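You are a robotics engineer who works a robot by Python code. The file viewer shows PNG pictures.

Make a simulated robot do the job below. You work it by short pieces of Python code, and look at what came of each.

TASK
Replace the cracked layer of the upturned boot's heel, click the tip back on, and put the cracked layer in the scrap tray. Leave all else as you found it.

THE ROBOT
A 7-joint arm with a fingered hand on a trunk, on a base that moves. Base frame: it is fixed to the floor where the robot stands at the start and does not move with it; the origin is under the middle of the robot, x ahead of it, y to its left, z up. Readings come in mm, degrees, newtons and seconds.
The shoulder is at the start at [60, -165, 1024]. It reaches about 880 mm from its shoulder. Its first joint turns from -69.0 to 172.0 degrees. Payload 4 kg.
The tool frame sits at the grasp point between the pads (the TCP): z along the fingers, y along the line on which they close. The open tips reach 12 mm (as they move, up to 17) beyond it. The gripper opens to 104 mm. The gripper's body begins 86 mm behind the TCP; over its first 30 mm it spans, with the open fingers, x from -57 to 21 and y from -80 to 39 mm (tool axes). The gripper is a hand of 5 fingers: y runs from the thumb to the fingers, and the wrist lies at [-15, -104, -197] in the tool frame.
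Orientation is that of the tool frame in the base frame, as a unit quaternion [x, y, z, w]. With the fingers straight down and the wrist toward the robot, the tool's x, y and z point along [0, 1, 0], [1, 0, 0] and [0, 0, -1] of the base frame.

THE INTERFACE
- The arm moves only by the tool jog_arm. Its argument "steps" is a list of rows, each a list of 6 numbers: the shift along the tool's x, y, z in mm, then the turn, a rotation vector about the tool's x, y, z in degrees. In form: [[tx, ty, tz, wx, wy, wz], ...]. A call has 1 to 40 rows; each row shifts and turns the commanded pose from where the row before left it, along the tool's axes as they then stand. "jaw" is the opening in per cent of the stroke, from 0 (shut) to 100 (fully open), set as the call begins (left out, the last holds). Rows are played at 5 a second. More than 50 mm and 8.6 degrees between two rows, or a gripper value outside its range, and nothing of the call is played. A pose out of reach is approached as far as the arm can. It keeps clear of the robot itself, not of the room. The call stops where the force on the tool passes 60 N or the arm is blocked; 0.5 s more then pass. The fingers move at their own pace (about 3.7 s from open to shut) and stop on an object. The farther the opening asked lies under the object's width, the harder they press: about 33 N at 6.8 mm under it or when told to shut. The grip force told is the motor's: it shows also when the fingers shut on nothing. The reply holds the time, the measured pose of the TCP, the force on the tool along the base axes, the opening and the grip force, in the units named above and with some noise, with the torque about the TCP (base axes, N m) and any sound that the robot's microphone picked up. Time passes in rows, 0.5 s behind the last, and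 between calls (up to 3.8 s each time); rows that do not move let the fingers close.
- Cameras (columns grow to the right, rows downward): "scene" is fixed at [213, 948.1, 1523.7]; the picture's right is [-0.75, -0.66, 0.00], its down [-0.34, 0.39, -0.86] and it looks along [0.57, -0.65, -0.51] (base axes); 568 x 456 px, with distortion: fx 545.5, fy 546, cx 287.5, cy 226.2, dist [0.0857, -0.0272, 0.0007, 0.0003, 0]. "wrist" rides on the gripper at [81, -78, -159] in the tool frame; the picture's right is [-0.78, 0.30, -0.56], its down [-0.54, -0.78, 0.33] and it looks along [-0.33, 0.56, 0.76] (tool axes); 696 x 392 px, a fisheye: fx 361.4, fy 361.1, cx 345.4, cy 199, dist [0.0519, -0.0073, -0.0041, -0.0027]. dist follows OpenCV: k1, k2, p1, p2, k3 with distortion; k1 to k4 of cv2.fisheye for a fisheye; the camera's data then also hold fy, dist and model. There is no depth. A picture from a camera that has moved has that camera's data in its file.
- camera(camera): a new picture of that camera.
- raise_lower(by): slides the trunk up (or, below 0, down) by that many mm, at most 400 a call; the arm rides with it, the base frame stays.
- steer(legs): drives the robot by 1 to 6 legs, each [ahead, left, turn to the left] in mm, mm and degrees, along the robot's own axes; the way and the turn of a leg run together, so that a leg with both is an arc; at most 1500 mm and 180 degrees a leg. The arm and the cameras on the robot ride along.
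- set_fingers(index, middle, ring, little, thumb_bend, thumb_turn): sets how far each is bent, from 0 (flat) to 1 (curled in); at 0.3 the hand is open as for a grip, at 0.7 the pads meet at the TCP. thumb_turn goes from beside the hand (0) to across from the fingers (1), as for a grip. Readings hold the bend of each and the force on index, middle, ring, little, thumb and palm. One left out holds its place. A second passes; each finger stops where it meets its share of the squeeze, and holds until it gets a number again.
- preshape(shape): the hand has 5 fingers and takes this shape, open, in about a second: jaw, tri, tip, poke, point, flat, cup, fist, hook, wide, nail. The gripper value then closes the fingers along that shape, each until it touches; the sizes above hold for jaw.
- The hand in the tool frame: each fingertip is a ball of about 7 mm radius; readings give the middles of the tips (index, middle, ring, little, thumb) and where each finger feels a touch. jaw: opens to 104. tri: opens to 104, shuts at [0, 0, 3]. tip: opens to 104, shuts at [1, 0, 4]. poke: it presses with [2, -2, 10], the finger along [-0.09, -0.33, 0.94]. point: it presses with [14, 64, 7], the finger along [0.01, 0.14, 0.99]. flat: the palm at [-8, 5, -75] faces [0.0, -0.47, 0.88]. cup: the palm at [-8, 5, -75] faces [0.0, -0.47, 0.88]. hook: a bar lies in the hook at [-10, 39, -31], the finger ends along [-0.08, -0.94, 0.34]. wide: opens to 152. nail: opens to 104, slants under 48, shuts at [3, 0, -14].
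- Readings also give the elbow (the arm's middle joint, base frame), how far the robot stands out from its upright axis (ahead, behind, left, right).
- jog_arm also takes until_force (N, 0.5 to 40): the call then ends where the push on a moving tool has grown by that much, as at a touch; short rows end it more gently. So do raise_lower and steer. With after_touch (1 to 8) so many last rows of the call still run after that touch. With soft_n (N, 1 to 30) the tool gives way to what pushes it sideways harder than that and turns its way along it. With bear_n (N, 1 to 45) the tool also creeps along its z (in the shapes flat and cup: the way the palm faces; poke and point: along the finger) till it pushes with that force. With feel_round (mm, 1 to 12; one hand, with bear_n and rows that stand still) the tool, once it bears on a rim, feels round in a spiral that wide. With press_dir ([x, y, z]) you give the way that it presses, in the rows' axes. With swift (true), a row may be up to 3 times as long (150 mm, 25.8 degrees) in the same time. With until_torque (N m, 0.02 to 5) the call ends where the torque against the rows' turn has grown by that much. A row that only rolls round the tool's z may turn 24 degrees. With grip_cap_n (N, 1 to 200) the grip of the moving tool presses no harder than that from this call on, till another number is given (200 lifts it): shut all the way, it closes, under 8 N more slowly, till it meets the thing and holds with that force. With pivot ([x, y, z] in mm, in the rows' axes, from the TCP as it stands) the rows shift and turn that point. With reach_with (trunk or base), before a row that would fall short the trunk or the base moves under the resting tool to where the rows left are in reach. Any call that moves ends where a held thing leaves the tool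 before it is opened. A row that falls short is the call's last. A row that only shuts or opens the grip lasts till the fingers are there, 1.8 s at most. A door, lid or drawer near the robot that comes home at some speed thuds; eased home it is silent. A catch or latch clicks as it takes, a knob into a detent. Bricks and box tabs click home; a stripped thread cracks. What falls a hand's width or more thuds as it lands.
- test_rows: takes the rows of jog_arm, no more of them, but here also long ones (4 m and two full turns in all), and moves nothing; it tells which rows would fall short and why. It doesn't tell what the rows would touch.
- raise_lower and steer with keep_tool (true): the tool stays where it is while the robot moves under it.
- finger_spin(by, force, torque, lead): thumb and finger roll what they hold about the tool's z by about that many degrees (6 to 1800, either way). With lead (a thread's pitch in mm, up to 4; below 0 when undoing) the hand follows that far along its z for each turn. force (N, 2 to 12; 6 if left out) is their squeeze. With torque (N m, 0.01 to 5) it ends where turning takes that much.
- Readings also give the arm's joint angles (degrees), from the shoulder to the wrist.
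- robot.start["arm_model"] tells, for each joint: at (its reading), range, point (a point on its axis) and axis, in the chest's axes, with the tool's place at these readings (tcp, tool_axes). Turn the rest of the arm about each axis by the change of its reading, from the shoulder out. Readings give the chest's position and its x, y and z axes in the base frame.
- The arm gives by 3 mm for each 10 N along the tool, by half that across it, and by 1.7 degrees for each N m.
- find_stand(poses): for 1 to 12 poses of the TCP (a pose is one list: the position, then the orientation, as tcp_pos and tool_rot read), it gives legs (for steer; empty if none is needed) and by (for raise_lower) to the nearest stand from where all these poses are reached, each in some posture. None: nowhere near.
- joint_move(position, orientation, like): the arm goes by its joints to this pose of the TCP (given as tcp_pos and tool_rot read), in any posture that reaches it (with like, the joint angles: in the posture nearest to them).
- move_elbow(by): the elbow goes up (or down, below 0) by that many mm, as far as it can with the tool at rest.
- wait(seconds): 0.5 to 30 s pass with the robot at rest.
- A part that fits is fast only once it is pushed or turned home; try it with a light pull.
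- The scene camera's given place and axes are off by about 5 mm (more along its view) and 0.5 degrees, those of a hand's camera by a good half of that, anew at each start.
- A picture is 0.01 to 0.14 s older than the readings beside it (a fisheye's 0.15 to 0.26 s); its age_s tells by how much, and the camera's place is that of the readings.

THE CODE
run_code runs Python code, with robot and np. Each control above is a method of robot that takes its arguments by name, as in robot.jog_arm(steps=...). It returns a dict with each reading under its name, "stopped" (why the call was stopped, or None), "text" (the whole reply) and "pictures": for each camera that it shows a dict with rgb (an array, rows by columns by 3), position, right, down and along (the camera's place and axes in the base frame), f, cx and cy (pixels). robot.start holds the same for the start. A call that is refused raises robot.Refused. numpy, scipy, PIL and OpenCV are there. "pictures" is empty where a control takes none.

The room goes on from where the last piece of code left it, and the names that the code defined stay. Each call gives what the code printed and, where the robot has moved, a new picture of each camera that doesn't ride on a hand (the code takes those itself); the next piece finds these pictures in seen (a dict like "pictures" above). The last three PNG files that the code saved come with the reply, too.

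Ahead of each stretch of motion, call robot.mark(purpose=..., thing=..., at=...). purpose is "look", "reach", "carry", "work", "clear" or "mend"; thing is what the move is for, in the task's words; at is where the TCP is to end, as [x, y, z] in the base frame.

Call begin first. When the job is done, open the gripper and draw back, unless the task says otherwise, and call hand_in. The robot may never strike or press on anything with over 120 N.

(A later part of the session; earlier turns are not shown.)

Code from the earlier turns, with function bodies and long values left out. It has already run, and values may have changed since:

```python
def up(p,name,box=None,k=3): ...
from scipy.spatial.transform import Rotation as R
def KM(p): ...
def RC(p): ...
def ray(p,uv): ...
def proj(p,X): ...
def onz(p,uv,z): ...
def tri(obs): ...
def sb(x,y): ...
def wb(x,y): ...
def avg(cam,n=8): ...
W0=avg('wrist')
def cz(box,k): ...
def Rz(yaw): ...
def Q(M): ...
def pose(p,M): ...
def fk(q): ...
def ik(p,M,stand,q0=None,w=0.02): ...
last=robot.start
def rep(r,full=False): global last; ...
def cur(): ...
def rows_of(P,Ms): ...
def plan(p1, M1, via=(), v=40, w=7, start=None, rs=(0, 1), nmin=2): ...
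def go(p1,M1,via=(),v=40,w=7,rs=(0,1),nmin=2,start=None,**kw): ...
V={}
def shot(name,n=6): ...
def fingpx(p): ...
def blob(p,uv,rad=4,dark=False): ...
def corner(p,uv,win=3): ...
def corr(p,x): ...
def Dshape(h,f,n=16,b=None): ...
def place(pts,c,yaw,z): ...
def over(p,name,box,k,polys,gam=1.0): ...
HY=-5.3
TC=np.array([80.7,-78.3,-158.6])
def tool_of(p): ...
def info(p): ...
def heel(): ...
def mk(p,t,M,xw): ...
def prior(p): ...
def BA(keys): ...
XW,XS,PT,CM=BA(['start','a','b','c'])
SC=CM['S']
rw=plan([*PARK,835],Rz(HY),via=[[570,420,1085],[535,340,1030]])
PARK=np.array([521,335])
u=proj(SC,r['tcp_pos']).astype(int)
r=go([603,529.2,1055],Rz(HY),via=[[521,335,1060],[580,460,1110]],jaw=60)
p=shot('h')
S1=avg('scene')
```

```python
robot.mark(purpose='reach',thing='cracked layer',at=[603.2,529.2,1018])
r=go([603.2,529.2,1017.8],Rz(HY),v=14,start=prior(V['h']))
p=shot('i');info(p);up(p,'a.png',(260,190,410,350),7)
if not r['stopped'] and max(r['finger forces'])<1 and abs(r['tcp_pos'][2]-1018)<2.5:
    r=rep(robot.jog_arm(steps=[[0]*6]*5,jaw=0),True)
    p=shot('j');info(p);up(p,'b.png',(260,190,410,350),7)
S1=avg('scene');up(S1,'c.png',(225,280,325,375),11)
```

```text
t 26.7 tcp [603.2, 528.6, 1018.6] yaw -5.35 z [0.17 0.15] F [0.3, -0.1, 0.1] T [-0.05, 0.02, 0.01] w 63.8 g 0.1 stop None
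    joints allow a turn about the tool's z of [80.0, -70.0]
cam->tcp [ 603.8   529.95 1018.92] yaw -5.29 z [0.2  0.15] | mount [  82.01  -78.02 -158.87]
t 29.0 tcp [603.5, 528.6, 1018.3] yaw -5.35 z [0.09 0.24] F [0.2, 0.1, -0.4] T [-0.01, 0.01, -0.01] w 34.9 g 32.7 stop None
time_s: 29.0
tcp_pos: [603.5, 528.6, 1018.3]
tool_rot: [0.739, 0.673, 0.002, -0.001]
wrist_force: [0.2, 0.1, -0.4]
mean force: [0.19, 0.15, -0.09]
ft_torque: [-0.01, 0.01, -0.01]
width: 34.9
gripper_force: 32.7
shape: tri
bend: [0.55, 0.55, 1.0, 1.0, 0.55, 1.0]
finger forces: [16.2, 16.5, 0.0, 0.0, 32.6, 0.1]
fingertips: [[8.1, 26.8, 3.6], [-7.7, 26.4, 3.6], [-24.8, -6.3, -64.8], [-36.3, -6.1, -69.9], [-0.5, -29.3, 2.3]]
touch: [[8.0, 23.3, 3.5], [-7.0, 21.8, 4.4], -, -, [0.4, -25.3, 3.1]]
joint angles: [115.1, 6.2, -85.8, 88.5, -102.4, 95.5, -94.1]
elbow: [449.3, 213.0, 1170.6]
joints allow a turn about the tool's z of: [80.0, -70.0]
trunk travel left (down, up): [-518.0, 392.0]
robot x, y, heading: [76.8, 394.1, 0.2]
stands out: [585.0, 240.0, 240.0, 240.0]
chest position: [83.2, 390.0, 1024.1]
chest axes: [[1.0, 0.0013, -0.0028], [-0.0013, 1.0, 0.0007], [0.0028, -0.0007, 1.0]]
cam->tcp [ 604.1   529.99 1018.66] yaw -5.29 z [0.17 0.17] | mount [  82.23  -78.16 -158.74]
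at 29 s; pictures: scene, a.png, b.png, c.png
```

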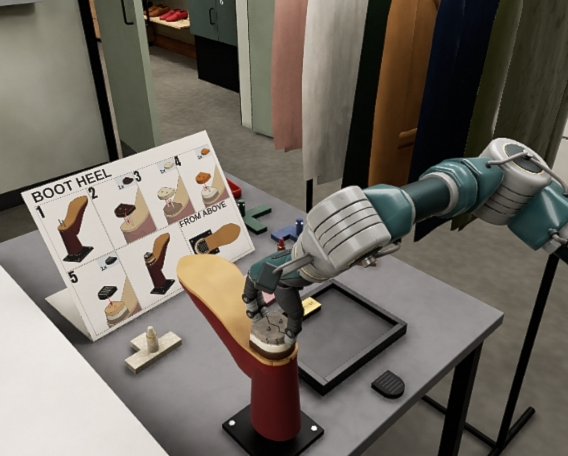

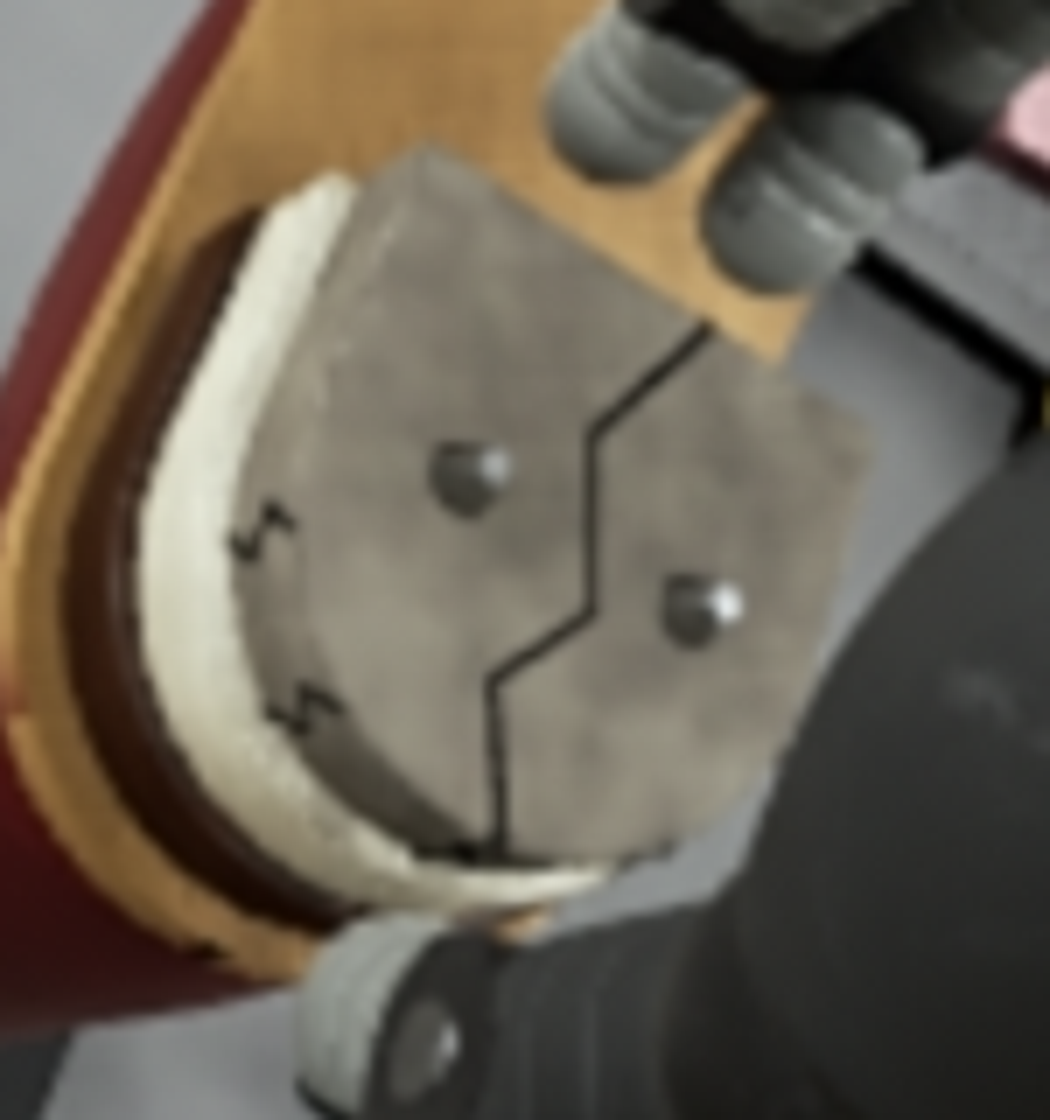

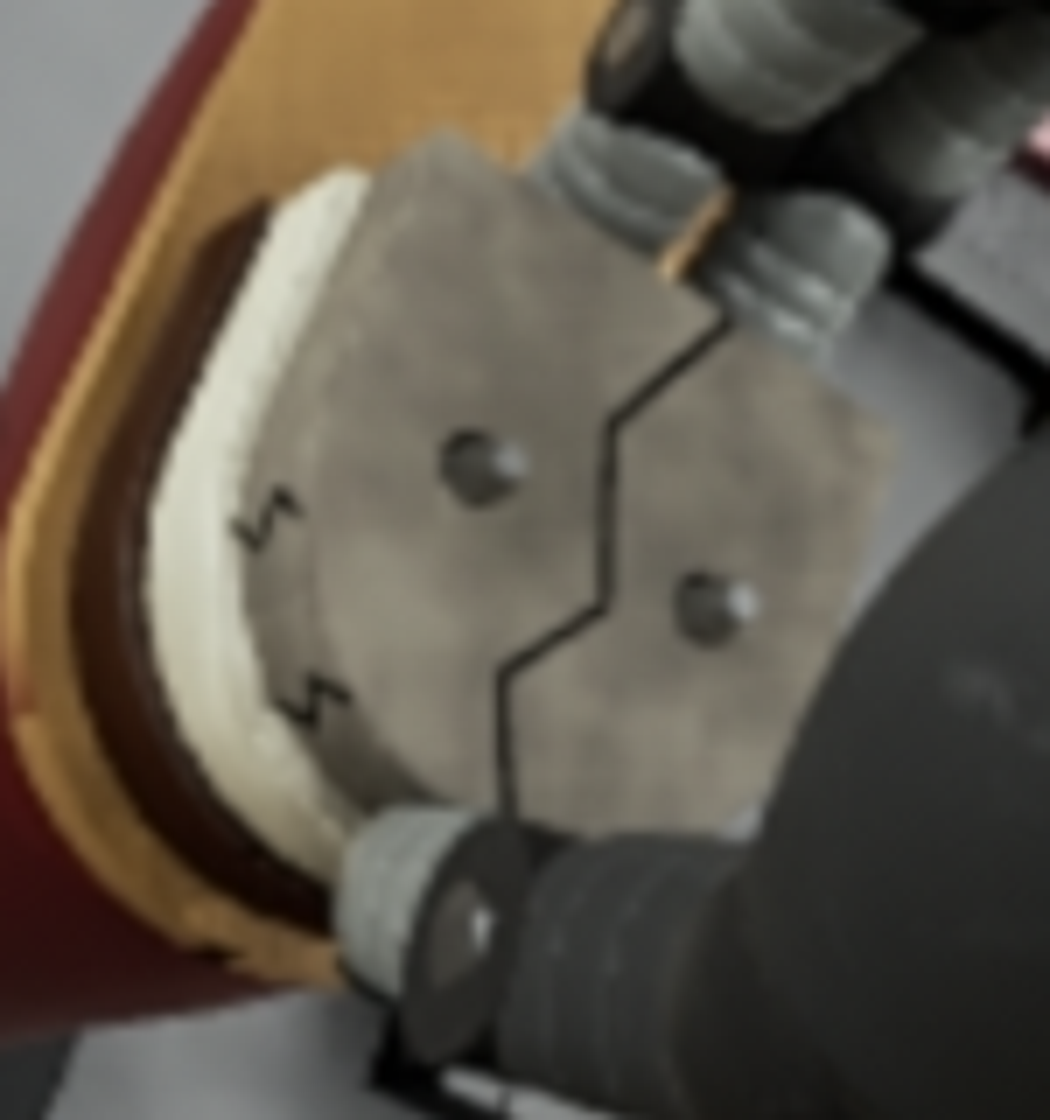

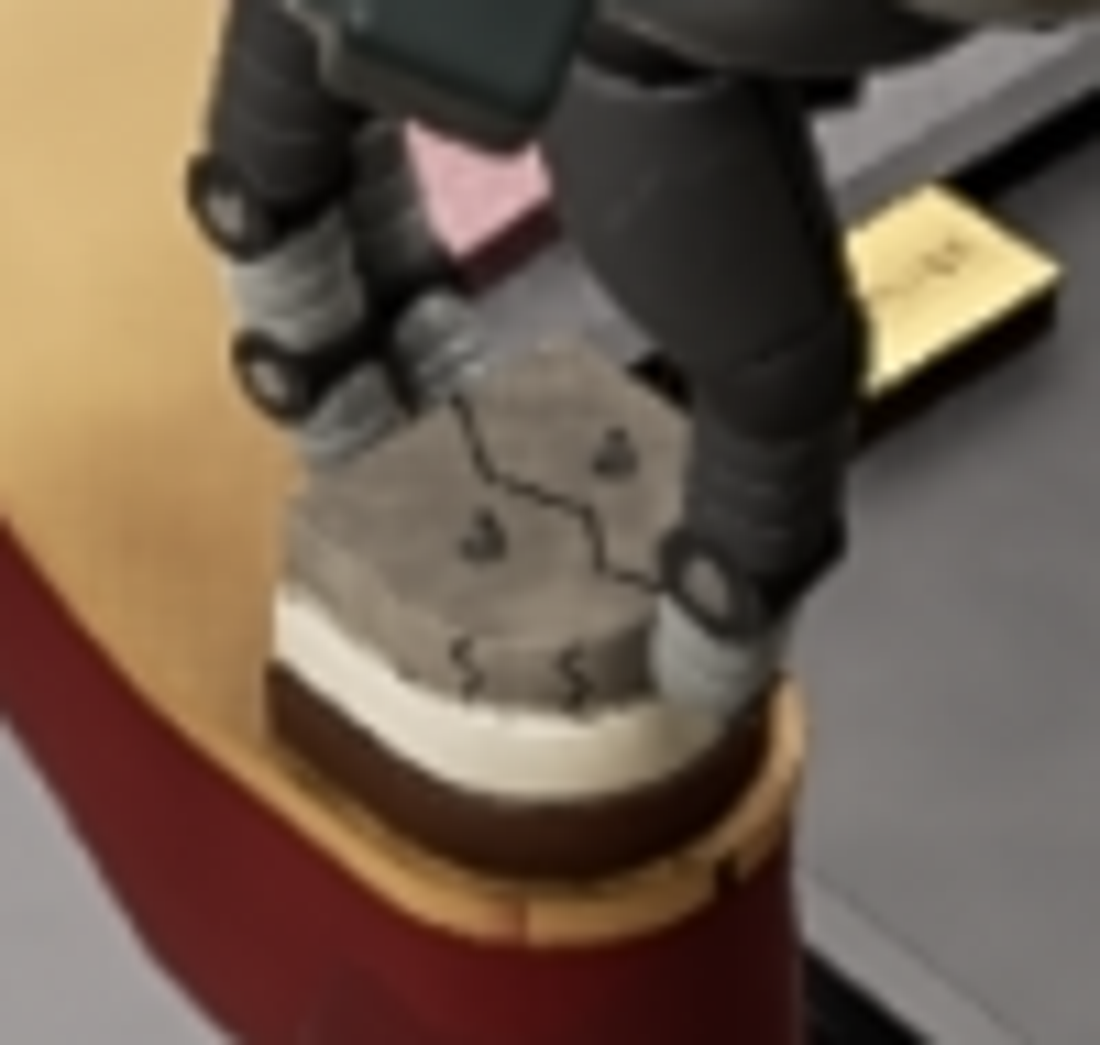

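```python
def cam(k): 
    return mk(V[k],*prior(V[k]),XW)
Gv=cam('g');Fv=cam('f');St=CM['start']
print('legs',onz(Gv,wb(128,534),0),onz(Gv,wb(138,517),0),onz(Gv,wb(503,745),0),onz(Gv,wb(510,725),0))
for z in (100,200,300,400,500):
    print(z,[np.round(np.linalg.norm(onz(Gv,wb(*uv),z)[:2]-[77,394])) for uv in [(65,783),(105,768),(165,783)]],onz(Gv,wb(105,768),z))
for uv in [(520,97),(572,62),(641,128),(592,167)]: print('scrap',onz(St,wb(*uv),828))
print('greenpeg',tri([(St,wb(508,146)),(Gv,wb(1034,36))]))
print('bluepeg',tri([(St,wb(447,268)),(Gv,wb(1078,160))]))
up(W0,'a.png',(205,20,335,125),9);up(Gv,'b.png',(470,0,560,100),10);up(Gv,'c.png',(0,330,130,392),8)
for st in [(210,250,60,1024),(210,150,70,1024),(260,300,60,1024),(300,330,45,1024),(330,330,40,1024),(300,330,45,1100)]:
  for tilt in (20,35,50):
    sh=np.array(st[:2])+R.from_euler('z',st[2],degrees=True).as_matrix()[:2,:2]@[57,-164]
    T=np.array([1235,40,830]);yaw=np.degrees(np.arctan2(*(T[:2]-sh)[::-1]))
    M=Rz(yaw)@R.from_euler('x',-tilt,degrees=True).as_matrix()
    q,e,pts=ik(T,M,st);print(st,tilt,round(yaw),q.round(0),round(e,1),'sh',pts[1].round(0),'el',pts[3].round(0),'wr',pts[5].round(0),'cam',(T+M@TC).round(0))
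```

```text
legs [539.49 630.85   0.  ] [565.13 629.07   0.  ] [480.22  58.31   0.  ] [510.59  57.11   0.  ]
100 [np.float64(239.0), np.float64(243.0), np.float64(225.0)] [277.96 530.91 100.  ]
200 [np.float64(245.0), np.float64(253.0), np.float64(241.0)] [297.11 519.2  200.  ]
300 [np.float64(254.0), np.float64(265.0), np.float64(257.0)] [316.26 507.5  300.  ]
400 [np.float64(266.0), np.float64(278.0), np.float64(273.0)] [335.41 495.79 400.  ]
500 [np.float64(280.0), np.float64(292.0), np.float64(290.0)] [354.57 484.08 500.  ]
scrap [1211.09  128.56  828.  ]
scrap [1322.85  109.97  828.  ]
scrap [1299.53  -12.31  828.  ]
scrap [1186.88   10.6   828.  ]
greenpeg (array([1108.71,  100.77,  857.49]), [array([-0.2, -1.1]), array([0.1, 1.2])])
bluepeg (array([938.19,  74.25, 858.04]), [array([-0.1, -1.2]), array([0.1, 1.4])])
(210, 250, 60, 1024) 20 -12 [  72.   75.  -87.    7.  -84.   22. -171.] 40.1 sh [ 380.  217. 1024.] el [711. 143. 994.] wr [1023.   72.  965.] cam [1126.  145.  952.]
(210, 250, 60, 1024) 35 -12 [  62.   74.  -82.    7.  -93.    7. -158.] 18.4 sh [ 380.  217. 1024.] el [709. 142. 975.] wr [1018.   72.  928.] cam [1100.  151.  915.]
(210, 250, 60, 1024) 50 -12 [  45.   68.   18.    5. -164.   -7. -172.] 10.6 sh [ 380.  217. 1024.] el [705. 143. 955.] wr [1008.   69.  880.] cam [1083.  154.  872.]
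(210, 150, 70, 1024) 20 -7 [  62.   81.  -71.    7.  -90.   24. -172.] 27.7 sh [ 383.  148. 1024.] el [719.  98. 996.] wr [1035.   53.  969.] cam [1118.  136.  952.]
(210, 150, 70, 1024) 35 -7 [  49.   79.  -69.    7.  -88.    9. -163.] 4.8 sh [ 383.  148. 1024.] el [717.  97. 976.] wr [1031.   51.  931.] cam [1091.  139.  915.]
(210, 150, 70, 1024) 50 -7 [  37.   72.   27.    2. -164.   -9. -172.] 3.5 sh [ 383.  148. 1024.] el [715. 103. 961.] wr [1020.   51.  876.] cam [1075.  142.  872.]
(260, 300, 60, 1024) 20 -16 [  67.   80.  -75.    9.  -90.   27. -172.] 9.2 sh [ 430.  267. 1024.] el [ 754.  163. 1000.] wr [1061.   75.  976.] cam [1134.  152.  952.]
(260, 300, 60, 1024) 35 -16 [  15.   91.  -50.   33. -144.   13.  -91.] 0.0 sh [ 430.  267. 1024.] el [ 732.  110. 1018.] wr [1040.   80.  932.] cam [1108.  160.  915.]
(260, 300, 60, 1024) 50 -16 [  47.   71. -147.    2. -164.   12.   -7.] 26.7 sh [ 430.  267. 1024.] el [744. 174. 931.] wr [1047.   87.  870.] cam [1092.  164.  872.]
(300, 330, 45, 1024) 20 -15 [  81.   78.  -89.   33. -111.   31. -148.] 0.0 sh [ 456.  254. 1024.] el [ 753.   88. 1010.] wr [1071.   70.  980.] cam [1133.  152.  952.]
(300, 330, 45, 1024) 35 -15 [  50.   84.  -64.   49. -158.   24. -100.] 0.0 sh [ 456.  254. 1024.] el [727.  50. 998.] wr [1039.   78.  932.] cam [1107.  159.  915.]
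(300, 330, 45, 1024) 50 -15 [  19.   52.   38.   51. -164.   14. -172.] 17.9 sh [ 456.  254. 1024.] el [706. 117. 839.] wr [1019.   60.  879.] cam [1091.  163.  872.]
(330, 330, 40, 1024) 20 -15 [  80.   79.  -87.   48. -123.   35. -136.] 0.0 sh [ 479.  241. 1024.] el [ 753.   40. 1012.] wr [1071.   68.  980.] cam [1132.  151.  952.]
(330, 330, 40, 1024) 35 -15 [  47.   84.  -59.   60. -162.   30.  -98.] 0.0 sh [ 479.  241. 1024.] el [731.  14. 995.] wr [1039.   77.  932.] cam [1106.  158.  915.]
(330, 330, 40, 1024) 50 -15 [  18.   46.   36.   61. -164.   19. -172.] 20.9 sh [ 479.  241. 1024.] el [708. 100. 815.] wr [1018.   54.  879.] cam [1090.  162.  872.]
(300, 330, 45, 1100) 20 -15 [  67.   72.  -87.   24. -101.   21. -150.] 0.0 sh [ 456.  254. 1100.] el [ 762.  113. 1053.] wr [1071.   70.  980.] cam [1133.  152.  952.]
(300, 330, 45, 1100) 35 -15 [  24.   70.  -19.   39. -164.   19. -118.] 6.7 sh [ 456.  254. 1100.] el [728.  77. 998.] wr [1043.   73.  938.] cam [1107.  159.  915.]
(300, 330, 45, 1100) 50 -15 [  21.   50.   35.   38. -164.    1. -172.] 16.6 sh [ 456.  254. 1100.] el [708. 130. 909.] wr [1020.   62.  877.] cam [1091.  163.  872.]
at 29 s; pictures: a.png, b.png, c.png
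```

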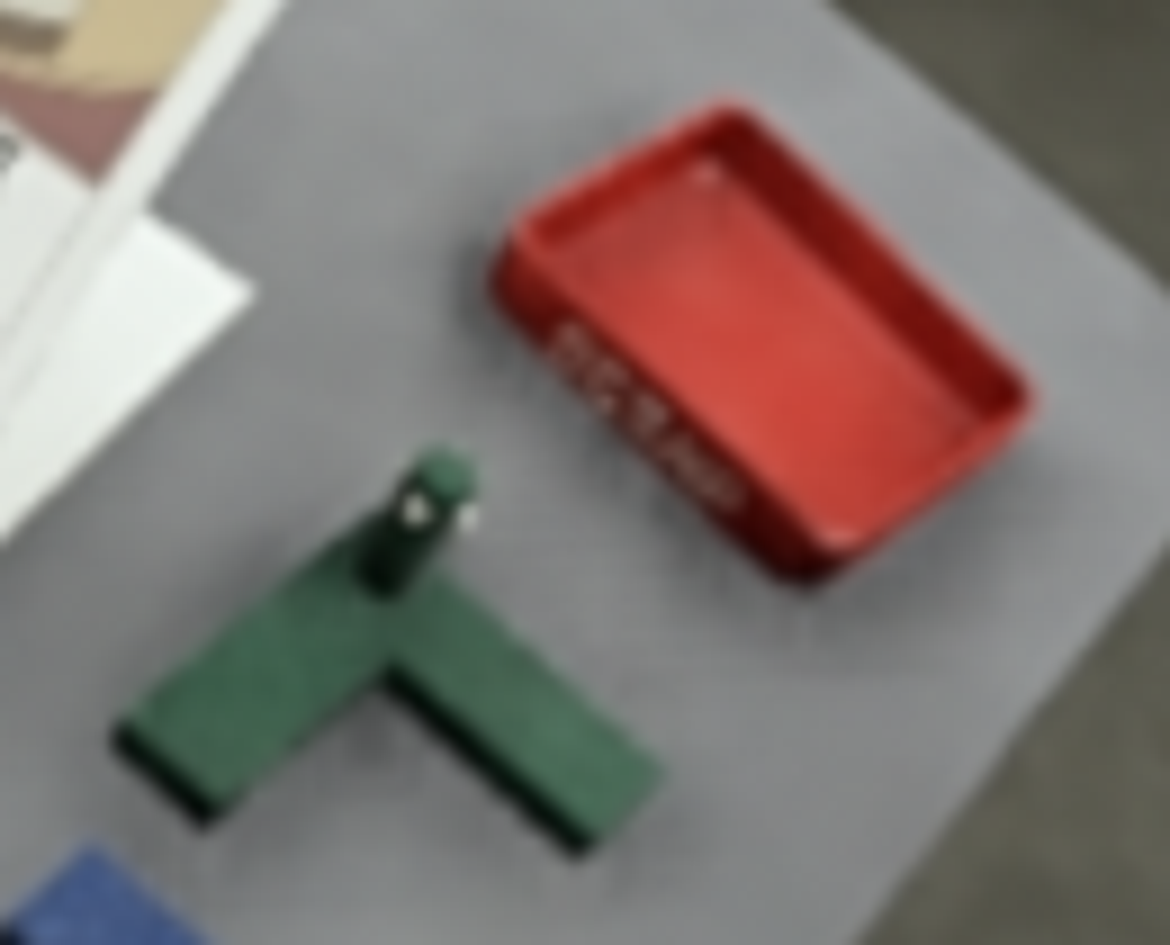

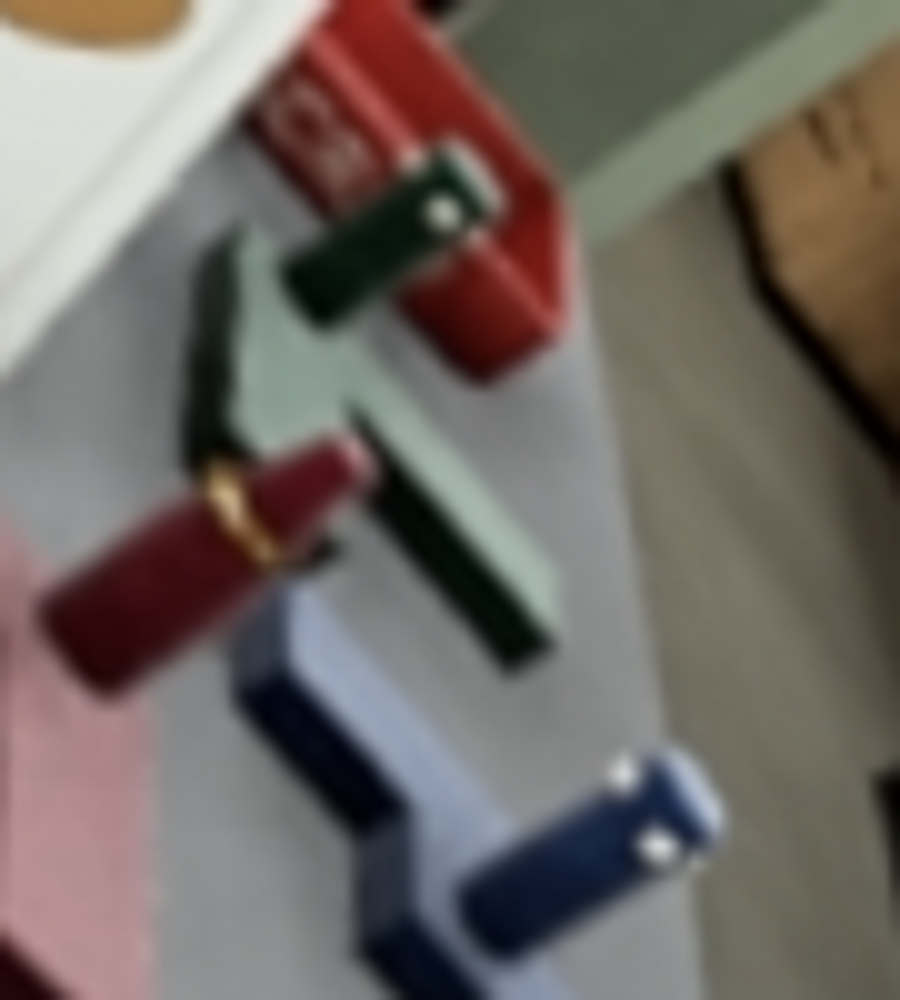

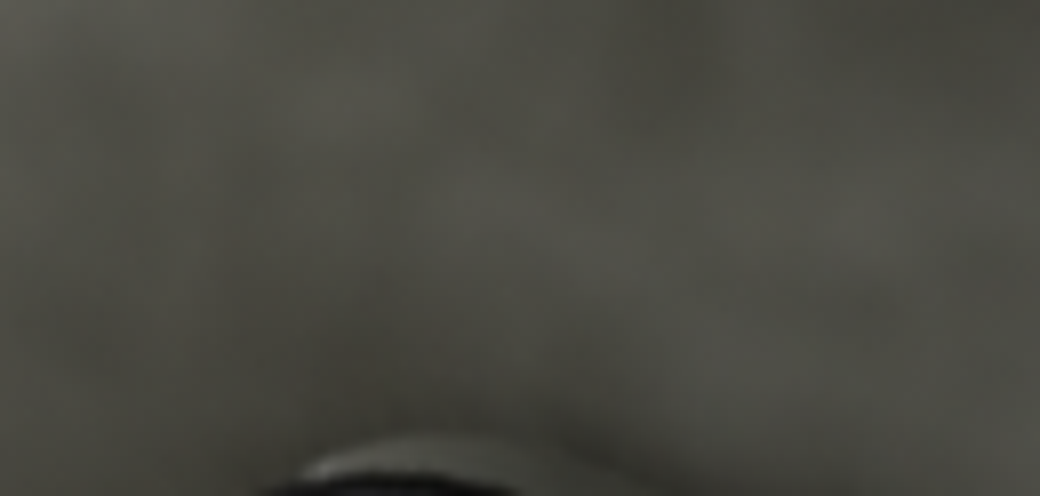

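```python
robot.mark(purpose='work',thing='cracked layer',at=[603.4,529,1050])
r=rep(robot.jog_arm(steps=[[0,0,-2,0,0,0]]+[[0,0,-4,0,0,0]]*5+[[0,0,-5,0,0,0]]*2,until_force=15),True)
p=shot('k');info(p);up(p,'a.png',(250,190,410,350),7)
S1=avg('scene');up(S1,'b.png',(225,270,325,375),10)
sa=cz((284,150),4)
print('olive',tri([(SC,sa(667,322)),(St,wb(472,665))]))
print('navy',tri([(SC,sa(522,368)),(St,wb(541,540))]),tri([(SC,sa(522,368)),(St,wb(549,589))]))
print('orange',tri([(SC,sa(337,262)),(St,wb(580,458))]))
print('white',tri([(SC,sa(82,122)),(St,wb(682,297))]))
print('counter',tri([(CM['b'],wb(150,500)),(CM['c'],wb(134,492))]))
```

```text
t 31.0 tcp [603.0, 531.2, 1049.8] yaw -5.35 z [0.09 0.24] F [0.2, -0.3, 0.6] T [0.0, 0.0, 0.0] w 34.7 g 33.1 stop None
time_s: 31.0
tcp_pos: [603.0, 531.2, 1049.8]
tool_rot: [0.739, 0.673, 0.002, -0.001]
wrist_force: [0.2, -0.3, 0.6]
ft_torque: [0.0, 0.0, 0.0]
width: 34.7
gripper_force: 33.1
shape: tri
bend: [0.55, 0.55, 1.0, 1.0, 0.55, 1.0]
finger forces: [16.1, 16.6, 0.1, 0.1, 32.6, 0.1]
fingertips: [[8.1, 26.8, 3.6], [-7.9, 27.2, 3.8], [-24.4, -5.1, -64.5], [-37.2, -4.2, -70.1], [-0.4, -28.5, 2.6]]
touch: [[7.9, 22.8, 3.6], [-8.1, 22.8, 3.4], -, -, [0.2, -24.5, 3.0]]
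joint angles: [117.7, 5.4, -84.0, 84.9, -100.4, 97.2, -97.0]
elbow: [440.0, 214.9, 1185.8]
joints allow a turn about the tool's z of: [70.0, -60.0]
trunk travel left (down, up): [-518.0, 392.0]
robot x, y, heading: [76.8, 394.2, 0.2]
stands out: [584.0, 240.0, 240.0, 240.0]
chest position: [83.1, 390.2, 1024.1]
chest axes: [[1.0, 0.0013, -0.0027], [-0.0013, 1.0, 0.0006], [0.0027, -0.0006, 1.0]]
cam->tcp [ 602.59  531.04 1049.64] yaw -5.29 z [0.13 0.15] | mount [  80.65  -78.91 -158.25]
olive (array([ 638.55, -107.66,  862.87]), [array([-0.3, -0.1]), array([-0. ,  0.4])])
navy (array([ 767.68, -149.27,  768.76]), [array([-8.8, -4. ]), array([-2.7, 12. ])]) (array([ 757.69, -179.61,  746.44]), [array([-0.3, -0.1]), array([-0.1,  0.4])])
orange (array([ 876.45, -136.66,  799.96]), [array([0.1, 0.1]), array([ 0. , -0.2])])
white (array([1115.43, -160.76,  816.65]), [array([0.1, 0.1]), array([ 0.1, -0.2])])
counter (array([570.38, 678.8 , 913.19]), [array([ 0.2, -0. ]), array([-0.2,  0. ])])
at 31 s; pictures: scene, a.png, b.png
```

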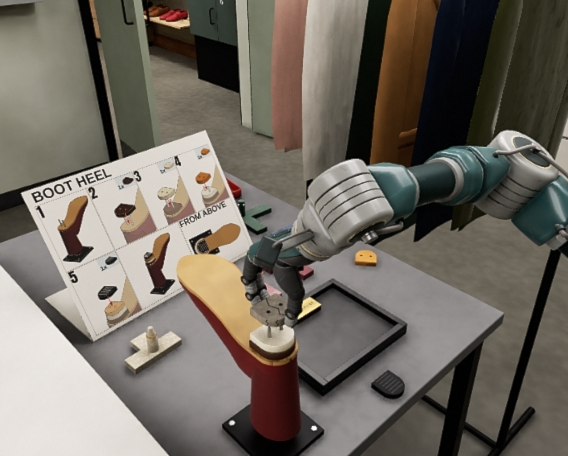

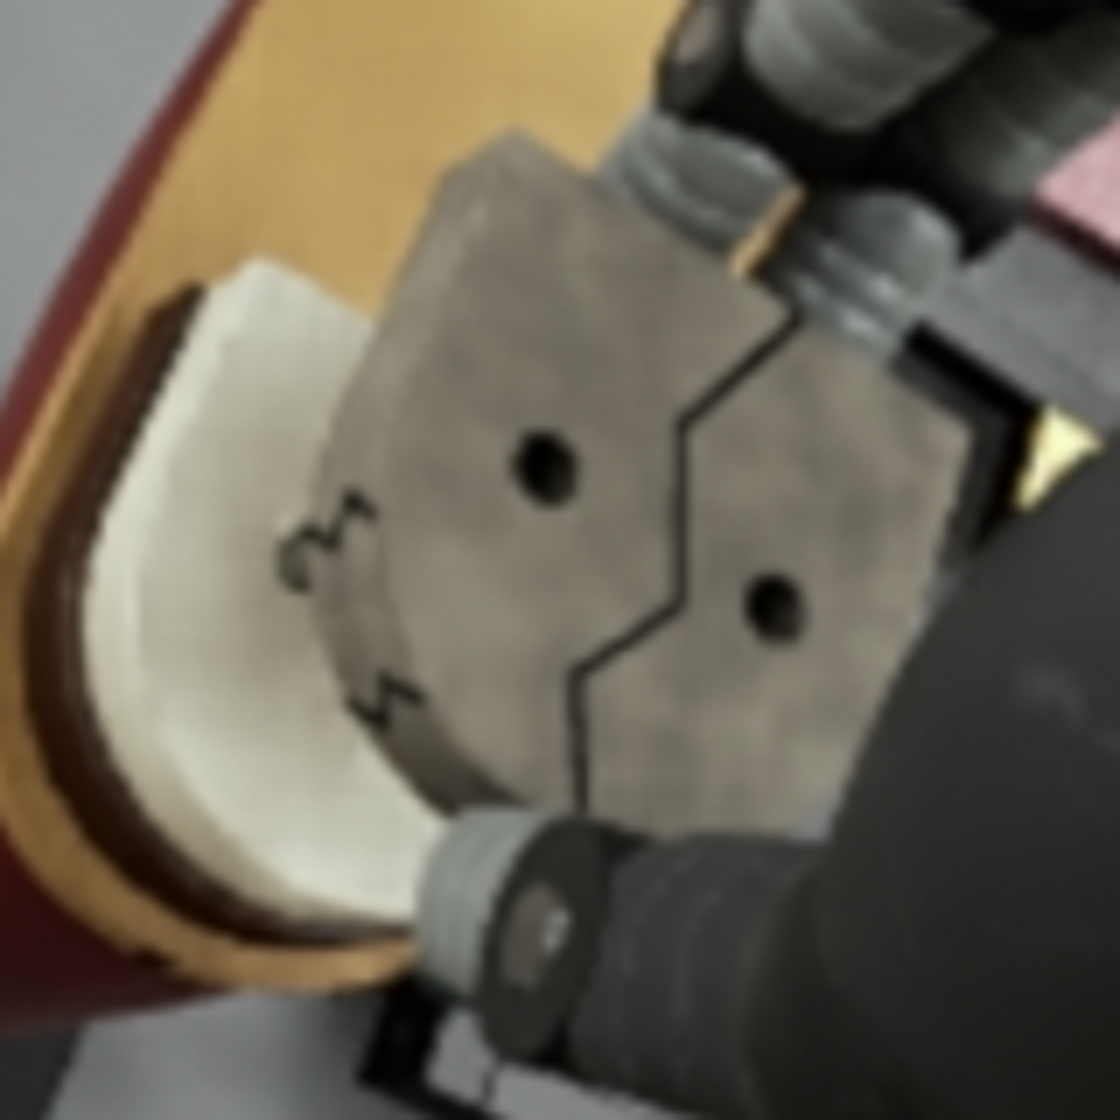

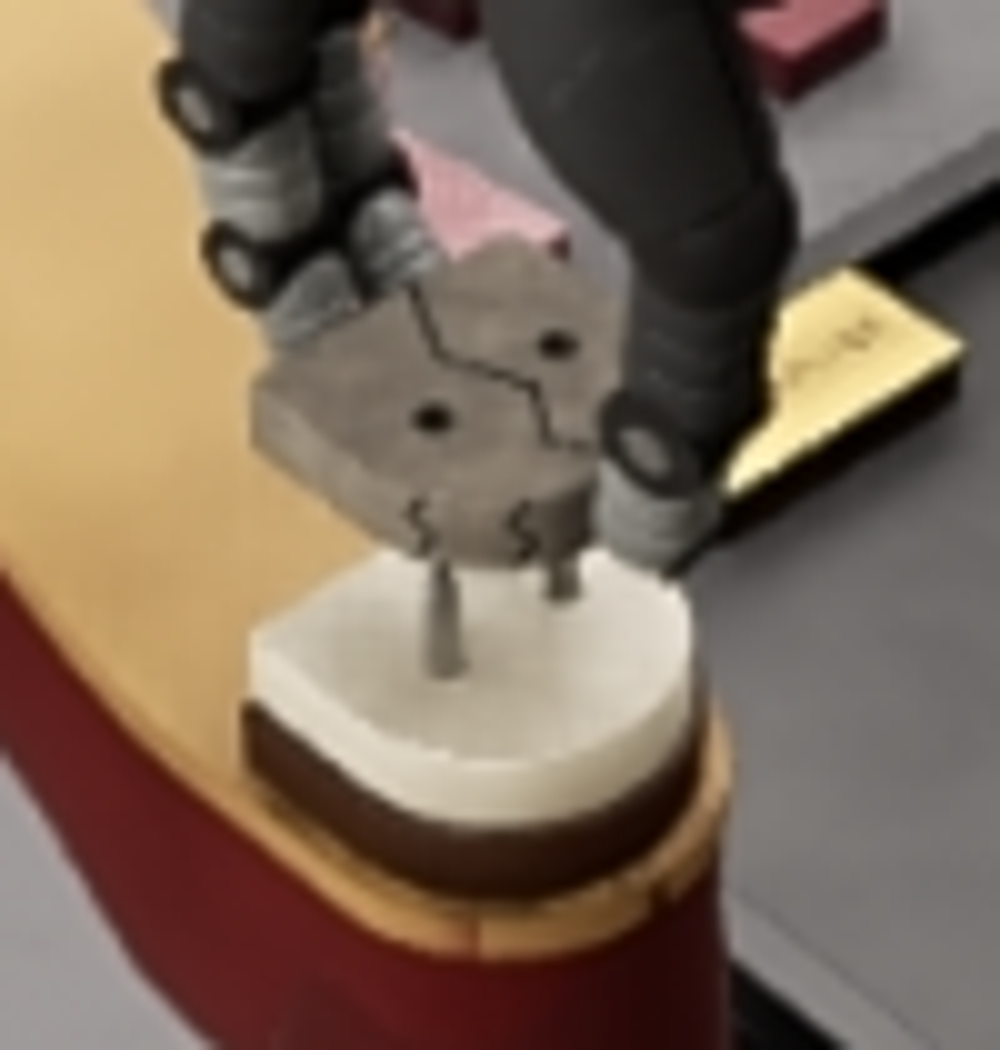

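```python
def Rt(yaw,tilt): return Rz(yaw)@R.from_euler('x',-tilt,degrees=True).as_matrix()
rw=plan([880,85,990],Rt(0,20),via=[[610,380,1085]])
t=robot.test_rows(steps=rw)['text'];print(len(rw),t)
if t.startswith('every'):
    robot.mark(purpose='carry',thing='cracked layer',at=[1250,55,835])
    r=rep(robot.jog_arm(steps=rw));print(r['joint angles'],r['elbow'],r['robot x, y, heading'])
    p=shot('l');up(p,'a.png',None,2)
    S3=avg('scene');up(S3,'b.png',(235,295,315,375),12)
def leg_to(x,y,h):
    x0,y0,h0=last['robot x, y, heading'];th=np.radians(h-h0)
    d=R.from_euler('z',-h0,degrees=True).as_matrix()[:2,:2]@[x-x0,y-y0]
    if abs(th)>1e-4:
        Vm=np.array([[np.sin(th),-(1-np.cos(th))],[1-np.cos(th),np.sin(th)]])/th
        da=np.linalg.solve(Vm,d)
    else: da=d
    return [float(da[0]),float(da[1]),float(h-h0)],d
print(leg_to(125,280,50))
```

```text
20 every row is in reach
fingertips at the last pose, as now bent (base frame): [[908.0, 92.0, 997.0], [908.0, 76.0, 997.0], [854.0, 59.0, 1051.0], [853.0, 47.0, 1056.0], [855.0, 84.0, 979.0]]
t 36.2 tcp [880.7, 83.6, 992.5] yaw -0.04 z [19.4  -0.25] F [0.3, -0.1, -0.6] T [-0.01, 0.0, -0.02] w 34.7 g 33.1 stop None
    touch [[8.6, 22.4, 4.1], [-8.0, 22.4, 3.7], None, None, [-0.1, -25.0, 2.3]]
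    joints allow a turn about the tool's z of [80.0, 0.0]
[99.1, 41.2, -83.6, 54.6, -107.3, 48.9, -162.2] [403.8, 21.3, 1068.6] [76.8, 394.1, 0.2]
([-4.905706394416119, -127.75544693473265, 49.8], array([  47.8 , -114.27]))
at 36 s; pictures: scene, a.png, b.png
```

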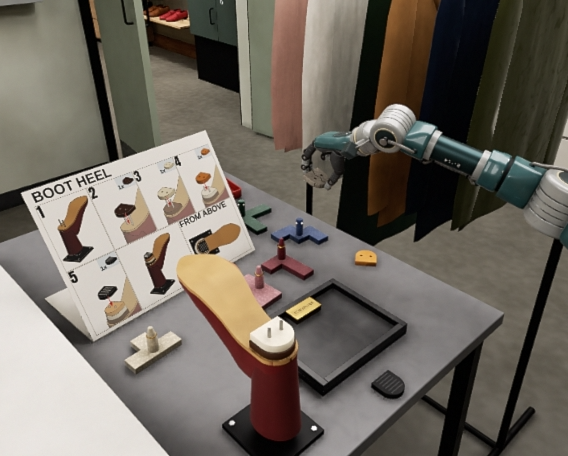

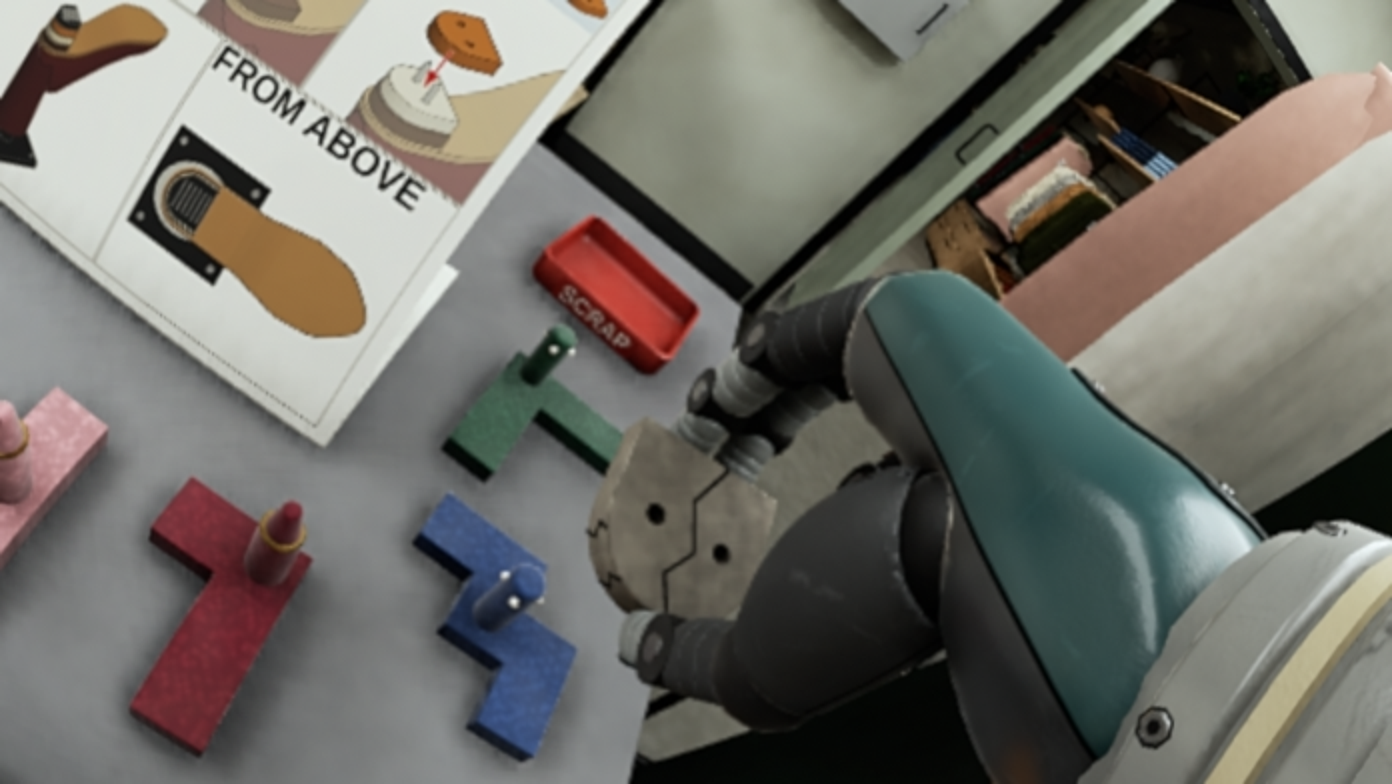

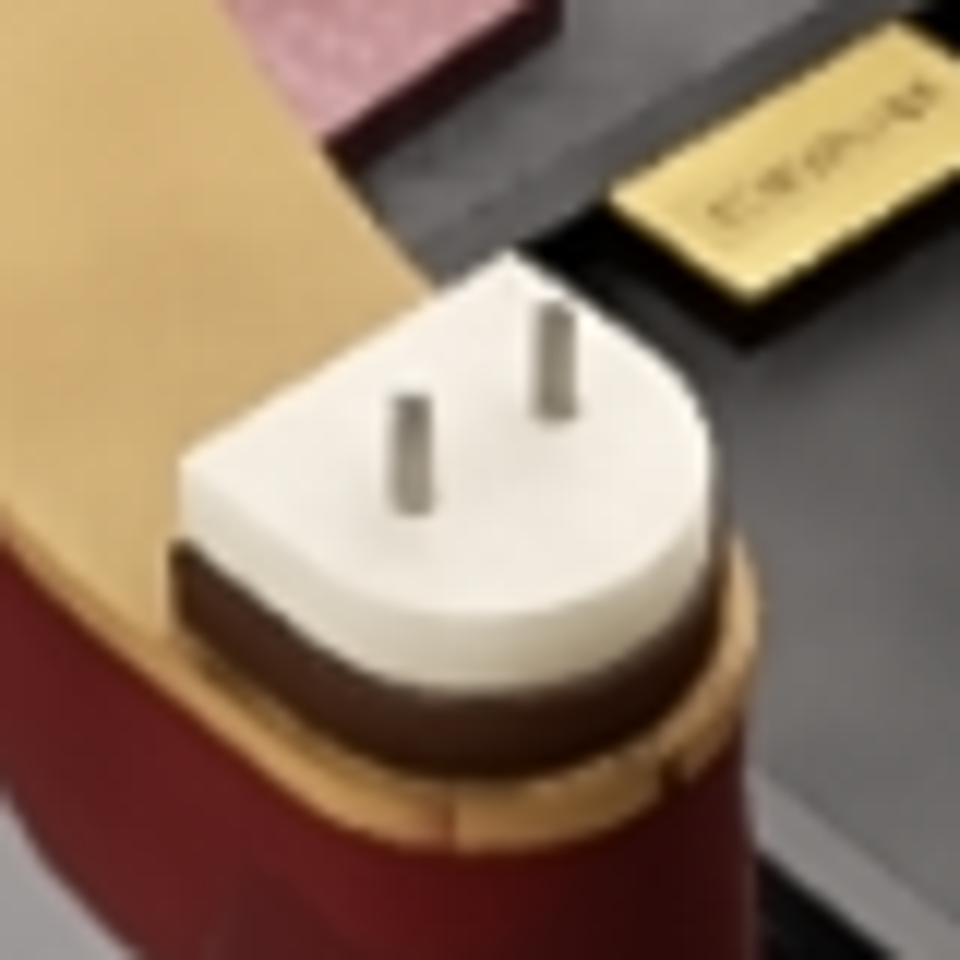

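```python
L=cam('l');up(L,'a.png',(255,95,365,200),10)
t0=cz((205,20),9);t1=cz((470,0),10)
TR=[]
for n,a,b,c in [('NL',t0(505,238),wb(537,256),None),('FL',t0(730,92),wb(594,214),None),('FR',t0(1040,398),wb(702,311),t1(568,195)),('NR',t0(835,558),wb(664,364),t1(560,342))]:
    o=[(St,a),(L,b)]+([(Gv,c)] if c else []);X,e=tri(o);print(n,X,e);TR.append(X)
print(np.mean(TR,0))
print('cardBR',tri([(St,wb(369,201)),(L,wb(324,446))]))
for st in [(228,270,52,1024),(260,270,52,1024),(290,280,52,1024),(310,280,52,1024)]:
  for yaw,tilt in ((-5,15),(-5,25),(0,25),(-5,32)):
    T=np.array([1240,45,830]);M=Rt(yaw,tilt)
    q,e,pts=ik(T,M,st,[80,80,-85,30,-110,30,-150]);print(st,yaw,tilt,q.round(0),round(e,1),'el',pts[3].round(0),'wr',pts[5].round(0),'cam',(T+M@TC).round(0))
```

```text
NL [1236.1   134.14  814.45] [array([-0.2, -0.8]), array([0.3, 1.2])]
FL [1325.6   112.34  828.77] [array([-0.1, -0.3]), array([0.1, 0.4])]
FR [1298.93  -10.74  829.85] [array([-0.1, -0.7]), array([-0.2, -0.5]), array([0.2, 1.1])]
NR [1198.8    12.08  826.54] [array([-0.4, -1.2]), array([ 0.6, -0.1]), array([-0.1,  1.3])]
[1264.85   61.96  824.9 ]
cardBR (array([997.36, 184.47, 789.15]), [array([ 0.2, -0.8]), array([-0.3,  1.5])])
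(228, 270, 52, 1024) -5 15 [  80.   71.  -90.   14.  -90.   26. -172.] 46.2 el [ 719.  120. 1003.] wr [1034.   70.  976.] cam [1131.  136.  963.]
(228, 270, 52, 1024) -5 25 [  74.   72.  -85.   15.  -90.   17. -172.] 29.1 el [717. 116. 992.] wr [1031.   65.  955.] cam [1110.  137.  941.]
(228, 270, 52, 1024) 0 25 [  73.   75.  -85.   20.  -90.   16. -172.] 36.5 el [711.  98. 995.] wr [1027.   60.  954.] cam [1102.  126.  941.]
(228, 270, 52, 1024) -5 32 [  69.   72.  -80.   15.  -90.   10. -172.] 19.3 el [715. 112. 983.] wr [1028.   61.  937.] cam [1097.  139.  923.]
(260, 270, 52, 1024) -5 15 [  82.   75.  -91.   19.  -90.   30. -172.] 23.2 el [ 745.  101. 1009.] wr [1062.   60.  984.] cam [1131.  136.  963.]
(260, 270, 52, 1024) -5 25 [  73.   77.  -83.   22.  -90.   20. -172.] 5.9 el [739.  88. 999.] wr [1056.   51.  963.] cam [1110.  137.  941.]
(260, 270, 52, 1024) 0 25 [  71.   80.  -82.   28.  -90.   18. -172.] 16.0 el [ 731.   68. 1002.] wr [1048.   46.  960.] cam [1102.  126.  941.]
(260, 270, 52, 1024) -5 32 [  70.   80.  -87.   29.  -99.   11. -156.] 0.0 el [732.  70. 998.] wr [1046.   47.  942.] cam [1097.  139.  923.]
(290, 280, 52, 1024) -5 15 [  83.   80.  -91.   27.  -90.   33. -172.] 6.9 el [ 762.   79. 1015.] wr [1081.   49.  991.] cam [1131.  136.  963.]
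(290, 280, 52, 1024) -5 25 [  61.   86.  -73.   39. -103.   21. -156.] 0.0 el [ 744.   46. 1010.] wr [1061.   46.  965.] cam [1110.  137.  941.]
(290, 280, 52, 1024) 0 25 [  49.   87.  -60.   38.  -90.   19. -172.] 3.4 el [ 742.   43. 1008.] wr [1059.   34.  964.] cam [1102.  126.  941.]
(290, 280, 52, 1024) -5 32 [  29.   89.  -48.   46. -132.   13. -121.] 0.0 el [ 735.   31. 1015.] wr [1046.   47.  942.] cam [1097.  139.  923.]
(310, 280, 52, 1024) -5 15 [  67.   86.  -71.   36.  -98.   35. -167.] 0.0 el [ 767.   51. 1013.] wr [1087.   43.  993.] cam [1131.  136.  963.]
(310, 280, 52, 1024) -5 25 [ -25.  104.  -25.   49.  -99.    6. -122.] 0.0 el [ 765.   58. 1086.] wr [1061.   46.  965.] cam [1110.  137.  941.]
(310, 280, 52, 1024) 0 25 [  20.   93.  -43.   47.  -88.   15. -162.] 0.0 el [ 749.   24. 1036.] wr [1062.   30.  965.] cam [1102.  126.  941.]
(310, 280, 52, 1024) -5 32 [  56.   94.  -79.   55. -147.   15. -102.] 0.0 el [ 740.   12. 1031.] wr [1046.   47.  942.] cam [1097.  139.  923.]
at 36 s; pictures: a.png
```

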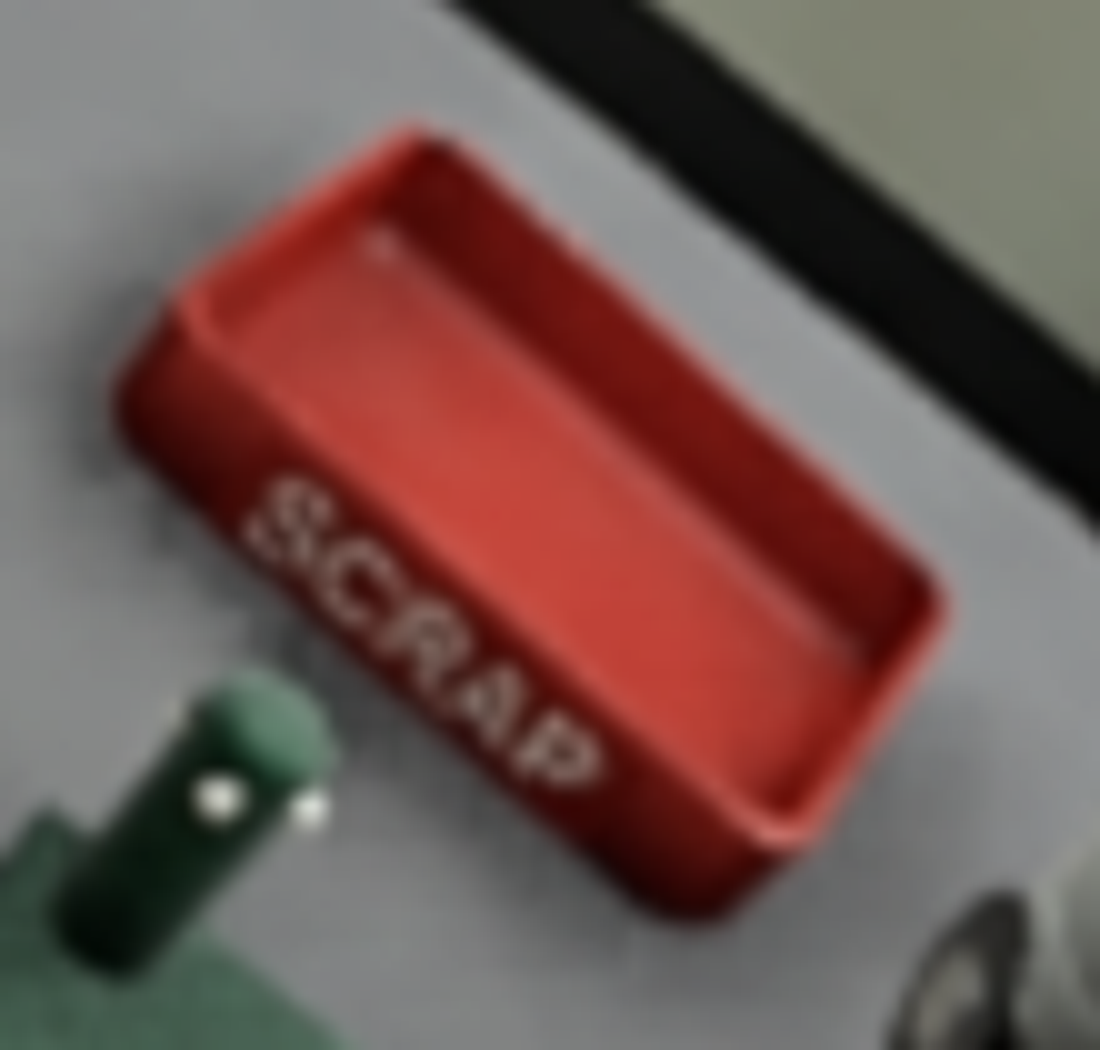

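```python
robot.mark(purpose='carry',thing='cracked layer',at=[1255,45,830])
r=rep(robot.steer(legs=[leg_to(125,280,52)[0]],keep_tool=True),True)
def Rs(yaw,tilt,roll): return R.from_euler('x',roll,degrees=True).as_matrix()@Rt(yaw,tilt)
for x in (1060,1075,1090,1105):
  for o in ((-8,22,10),(-8,28,10),(-10,15,10)):
    print(x,o,robot.test_rows(steps=plan([x,45,835],Rs(*o)))['text'].split('fingertips')[0][:300])
```

```text
t 44.0 tcp [878.8, 75.8, 991.7] yaw -0.06 z [19.48 -0.17] F [-0.3, 0.4, 0.4] T [0.02, 0.03, -0.02] w 34.2 g 33.1 stop None
time_s: 44.0
tcp_pos: [878.8, 75.8, 991.7]
tool_rot: [0.697, 0.696, 0.121, 0.123]
wrist_force: [-0.3, 0.4, 0.4]
ft_torque: [0.02, 0.03, -0.02]
width: 34.2
gripper_force: 33.1
shape: tri
bend: [0.55, 0.56, 1.0, 1.0, 0.55, 1.0]
finger forces: [16.4, 15.8, 0.1, 0.0, 32.3, 0.0]
fingertips: [[8.3, 26.6, 3.2], [-8.9, 26.3, 3.5], [-24.4, -5.1, -64.5], [-37.2, -4.2, -70.1], [-0.2, -29.7, 2.7]]
touch: [[8.7, 22.3, 4.1], [-9.0, 21.9, 4.0], -, -, [1.5, -26.8, 2.7]]
joint angles: [109.2, 114.9, -78.1, 98.9, -123.6, 70.7, -149.8]
elbow: [466.6, -70.0, 985.6]
trunk travel left (down, up): [-518.0, 392.0]
robot x, y, heading: [126.1, 276.2, 51.2]
stands out: [352.0, 240.0, 240.0, 760.0]
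chest position: [131.5, 274.8, 1023.3]
chest axes: [[0.6256, 0.7801, -0.0003], [-0.7801, 0.6256, 0.0045], [0.0037, -0.0026, 1.0]]
1060 (-8, 22, 10) every row is in reach

1060 (-8, 28, 10) every row is in reach

1060 (-10, 15, 10) every row is in reach

1075 (-8, 22, 10) every row is in reach

1075 (-8, 28, 10) every row is in reach

1075 (-10, 15, 10) every row is in reach

1090 (-8, 22, 10) every row is in reach

1090 (-8, 28, 10) every row is in reach

1090 (-10, 15, 10) would fall short: row 9, 10 (row 9: joint 7 at its end (1 is at the shoulder); short by 8.0 mm and 0.0 degrees; no clear posture reaches the last pose from here; it does with the base 0.0 mm ahead and -100.0 to the left; with reach_with the robot looks for a place from which the rows are in reach)

1105 (-8, 22, 10) would fall short: row 9, 10 (row 9: joint 7 at its end (1 is at the shoulder); short by 7.0 mm and 0.0 degrees; no clear posture reaches the last pose from here; it does with the base 0.0 mm ahead and -100.0 to the left; with reach_with the robot looks for a place from which the rows are in reach)

1105 (-8, 28, 10) every row is in reach

1105 (-10, 15, 10) would fall short: row 9, 10 (row 9: joint 7 at its end (1 is at the shoulder); short by 23.0 mm and 1.0 degrees; no clear posture reaches the last pose from here; it does with the base 0.0 mm ahead and -100.0 to the left; with reach_with the robot looks for a place from which the rows are in reach)
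at 44 s; pictures: scene
```

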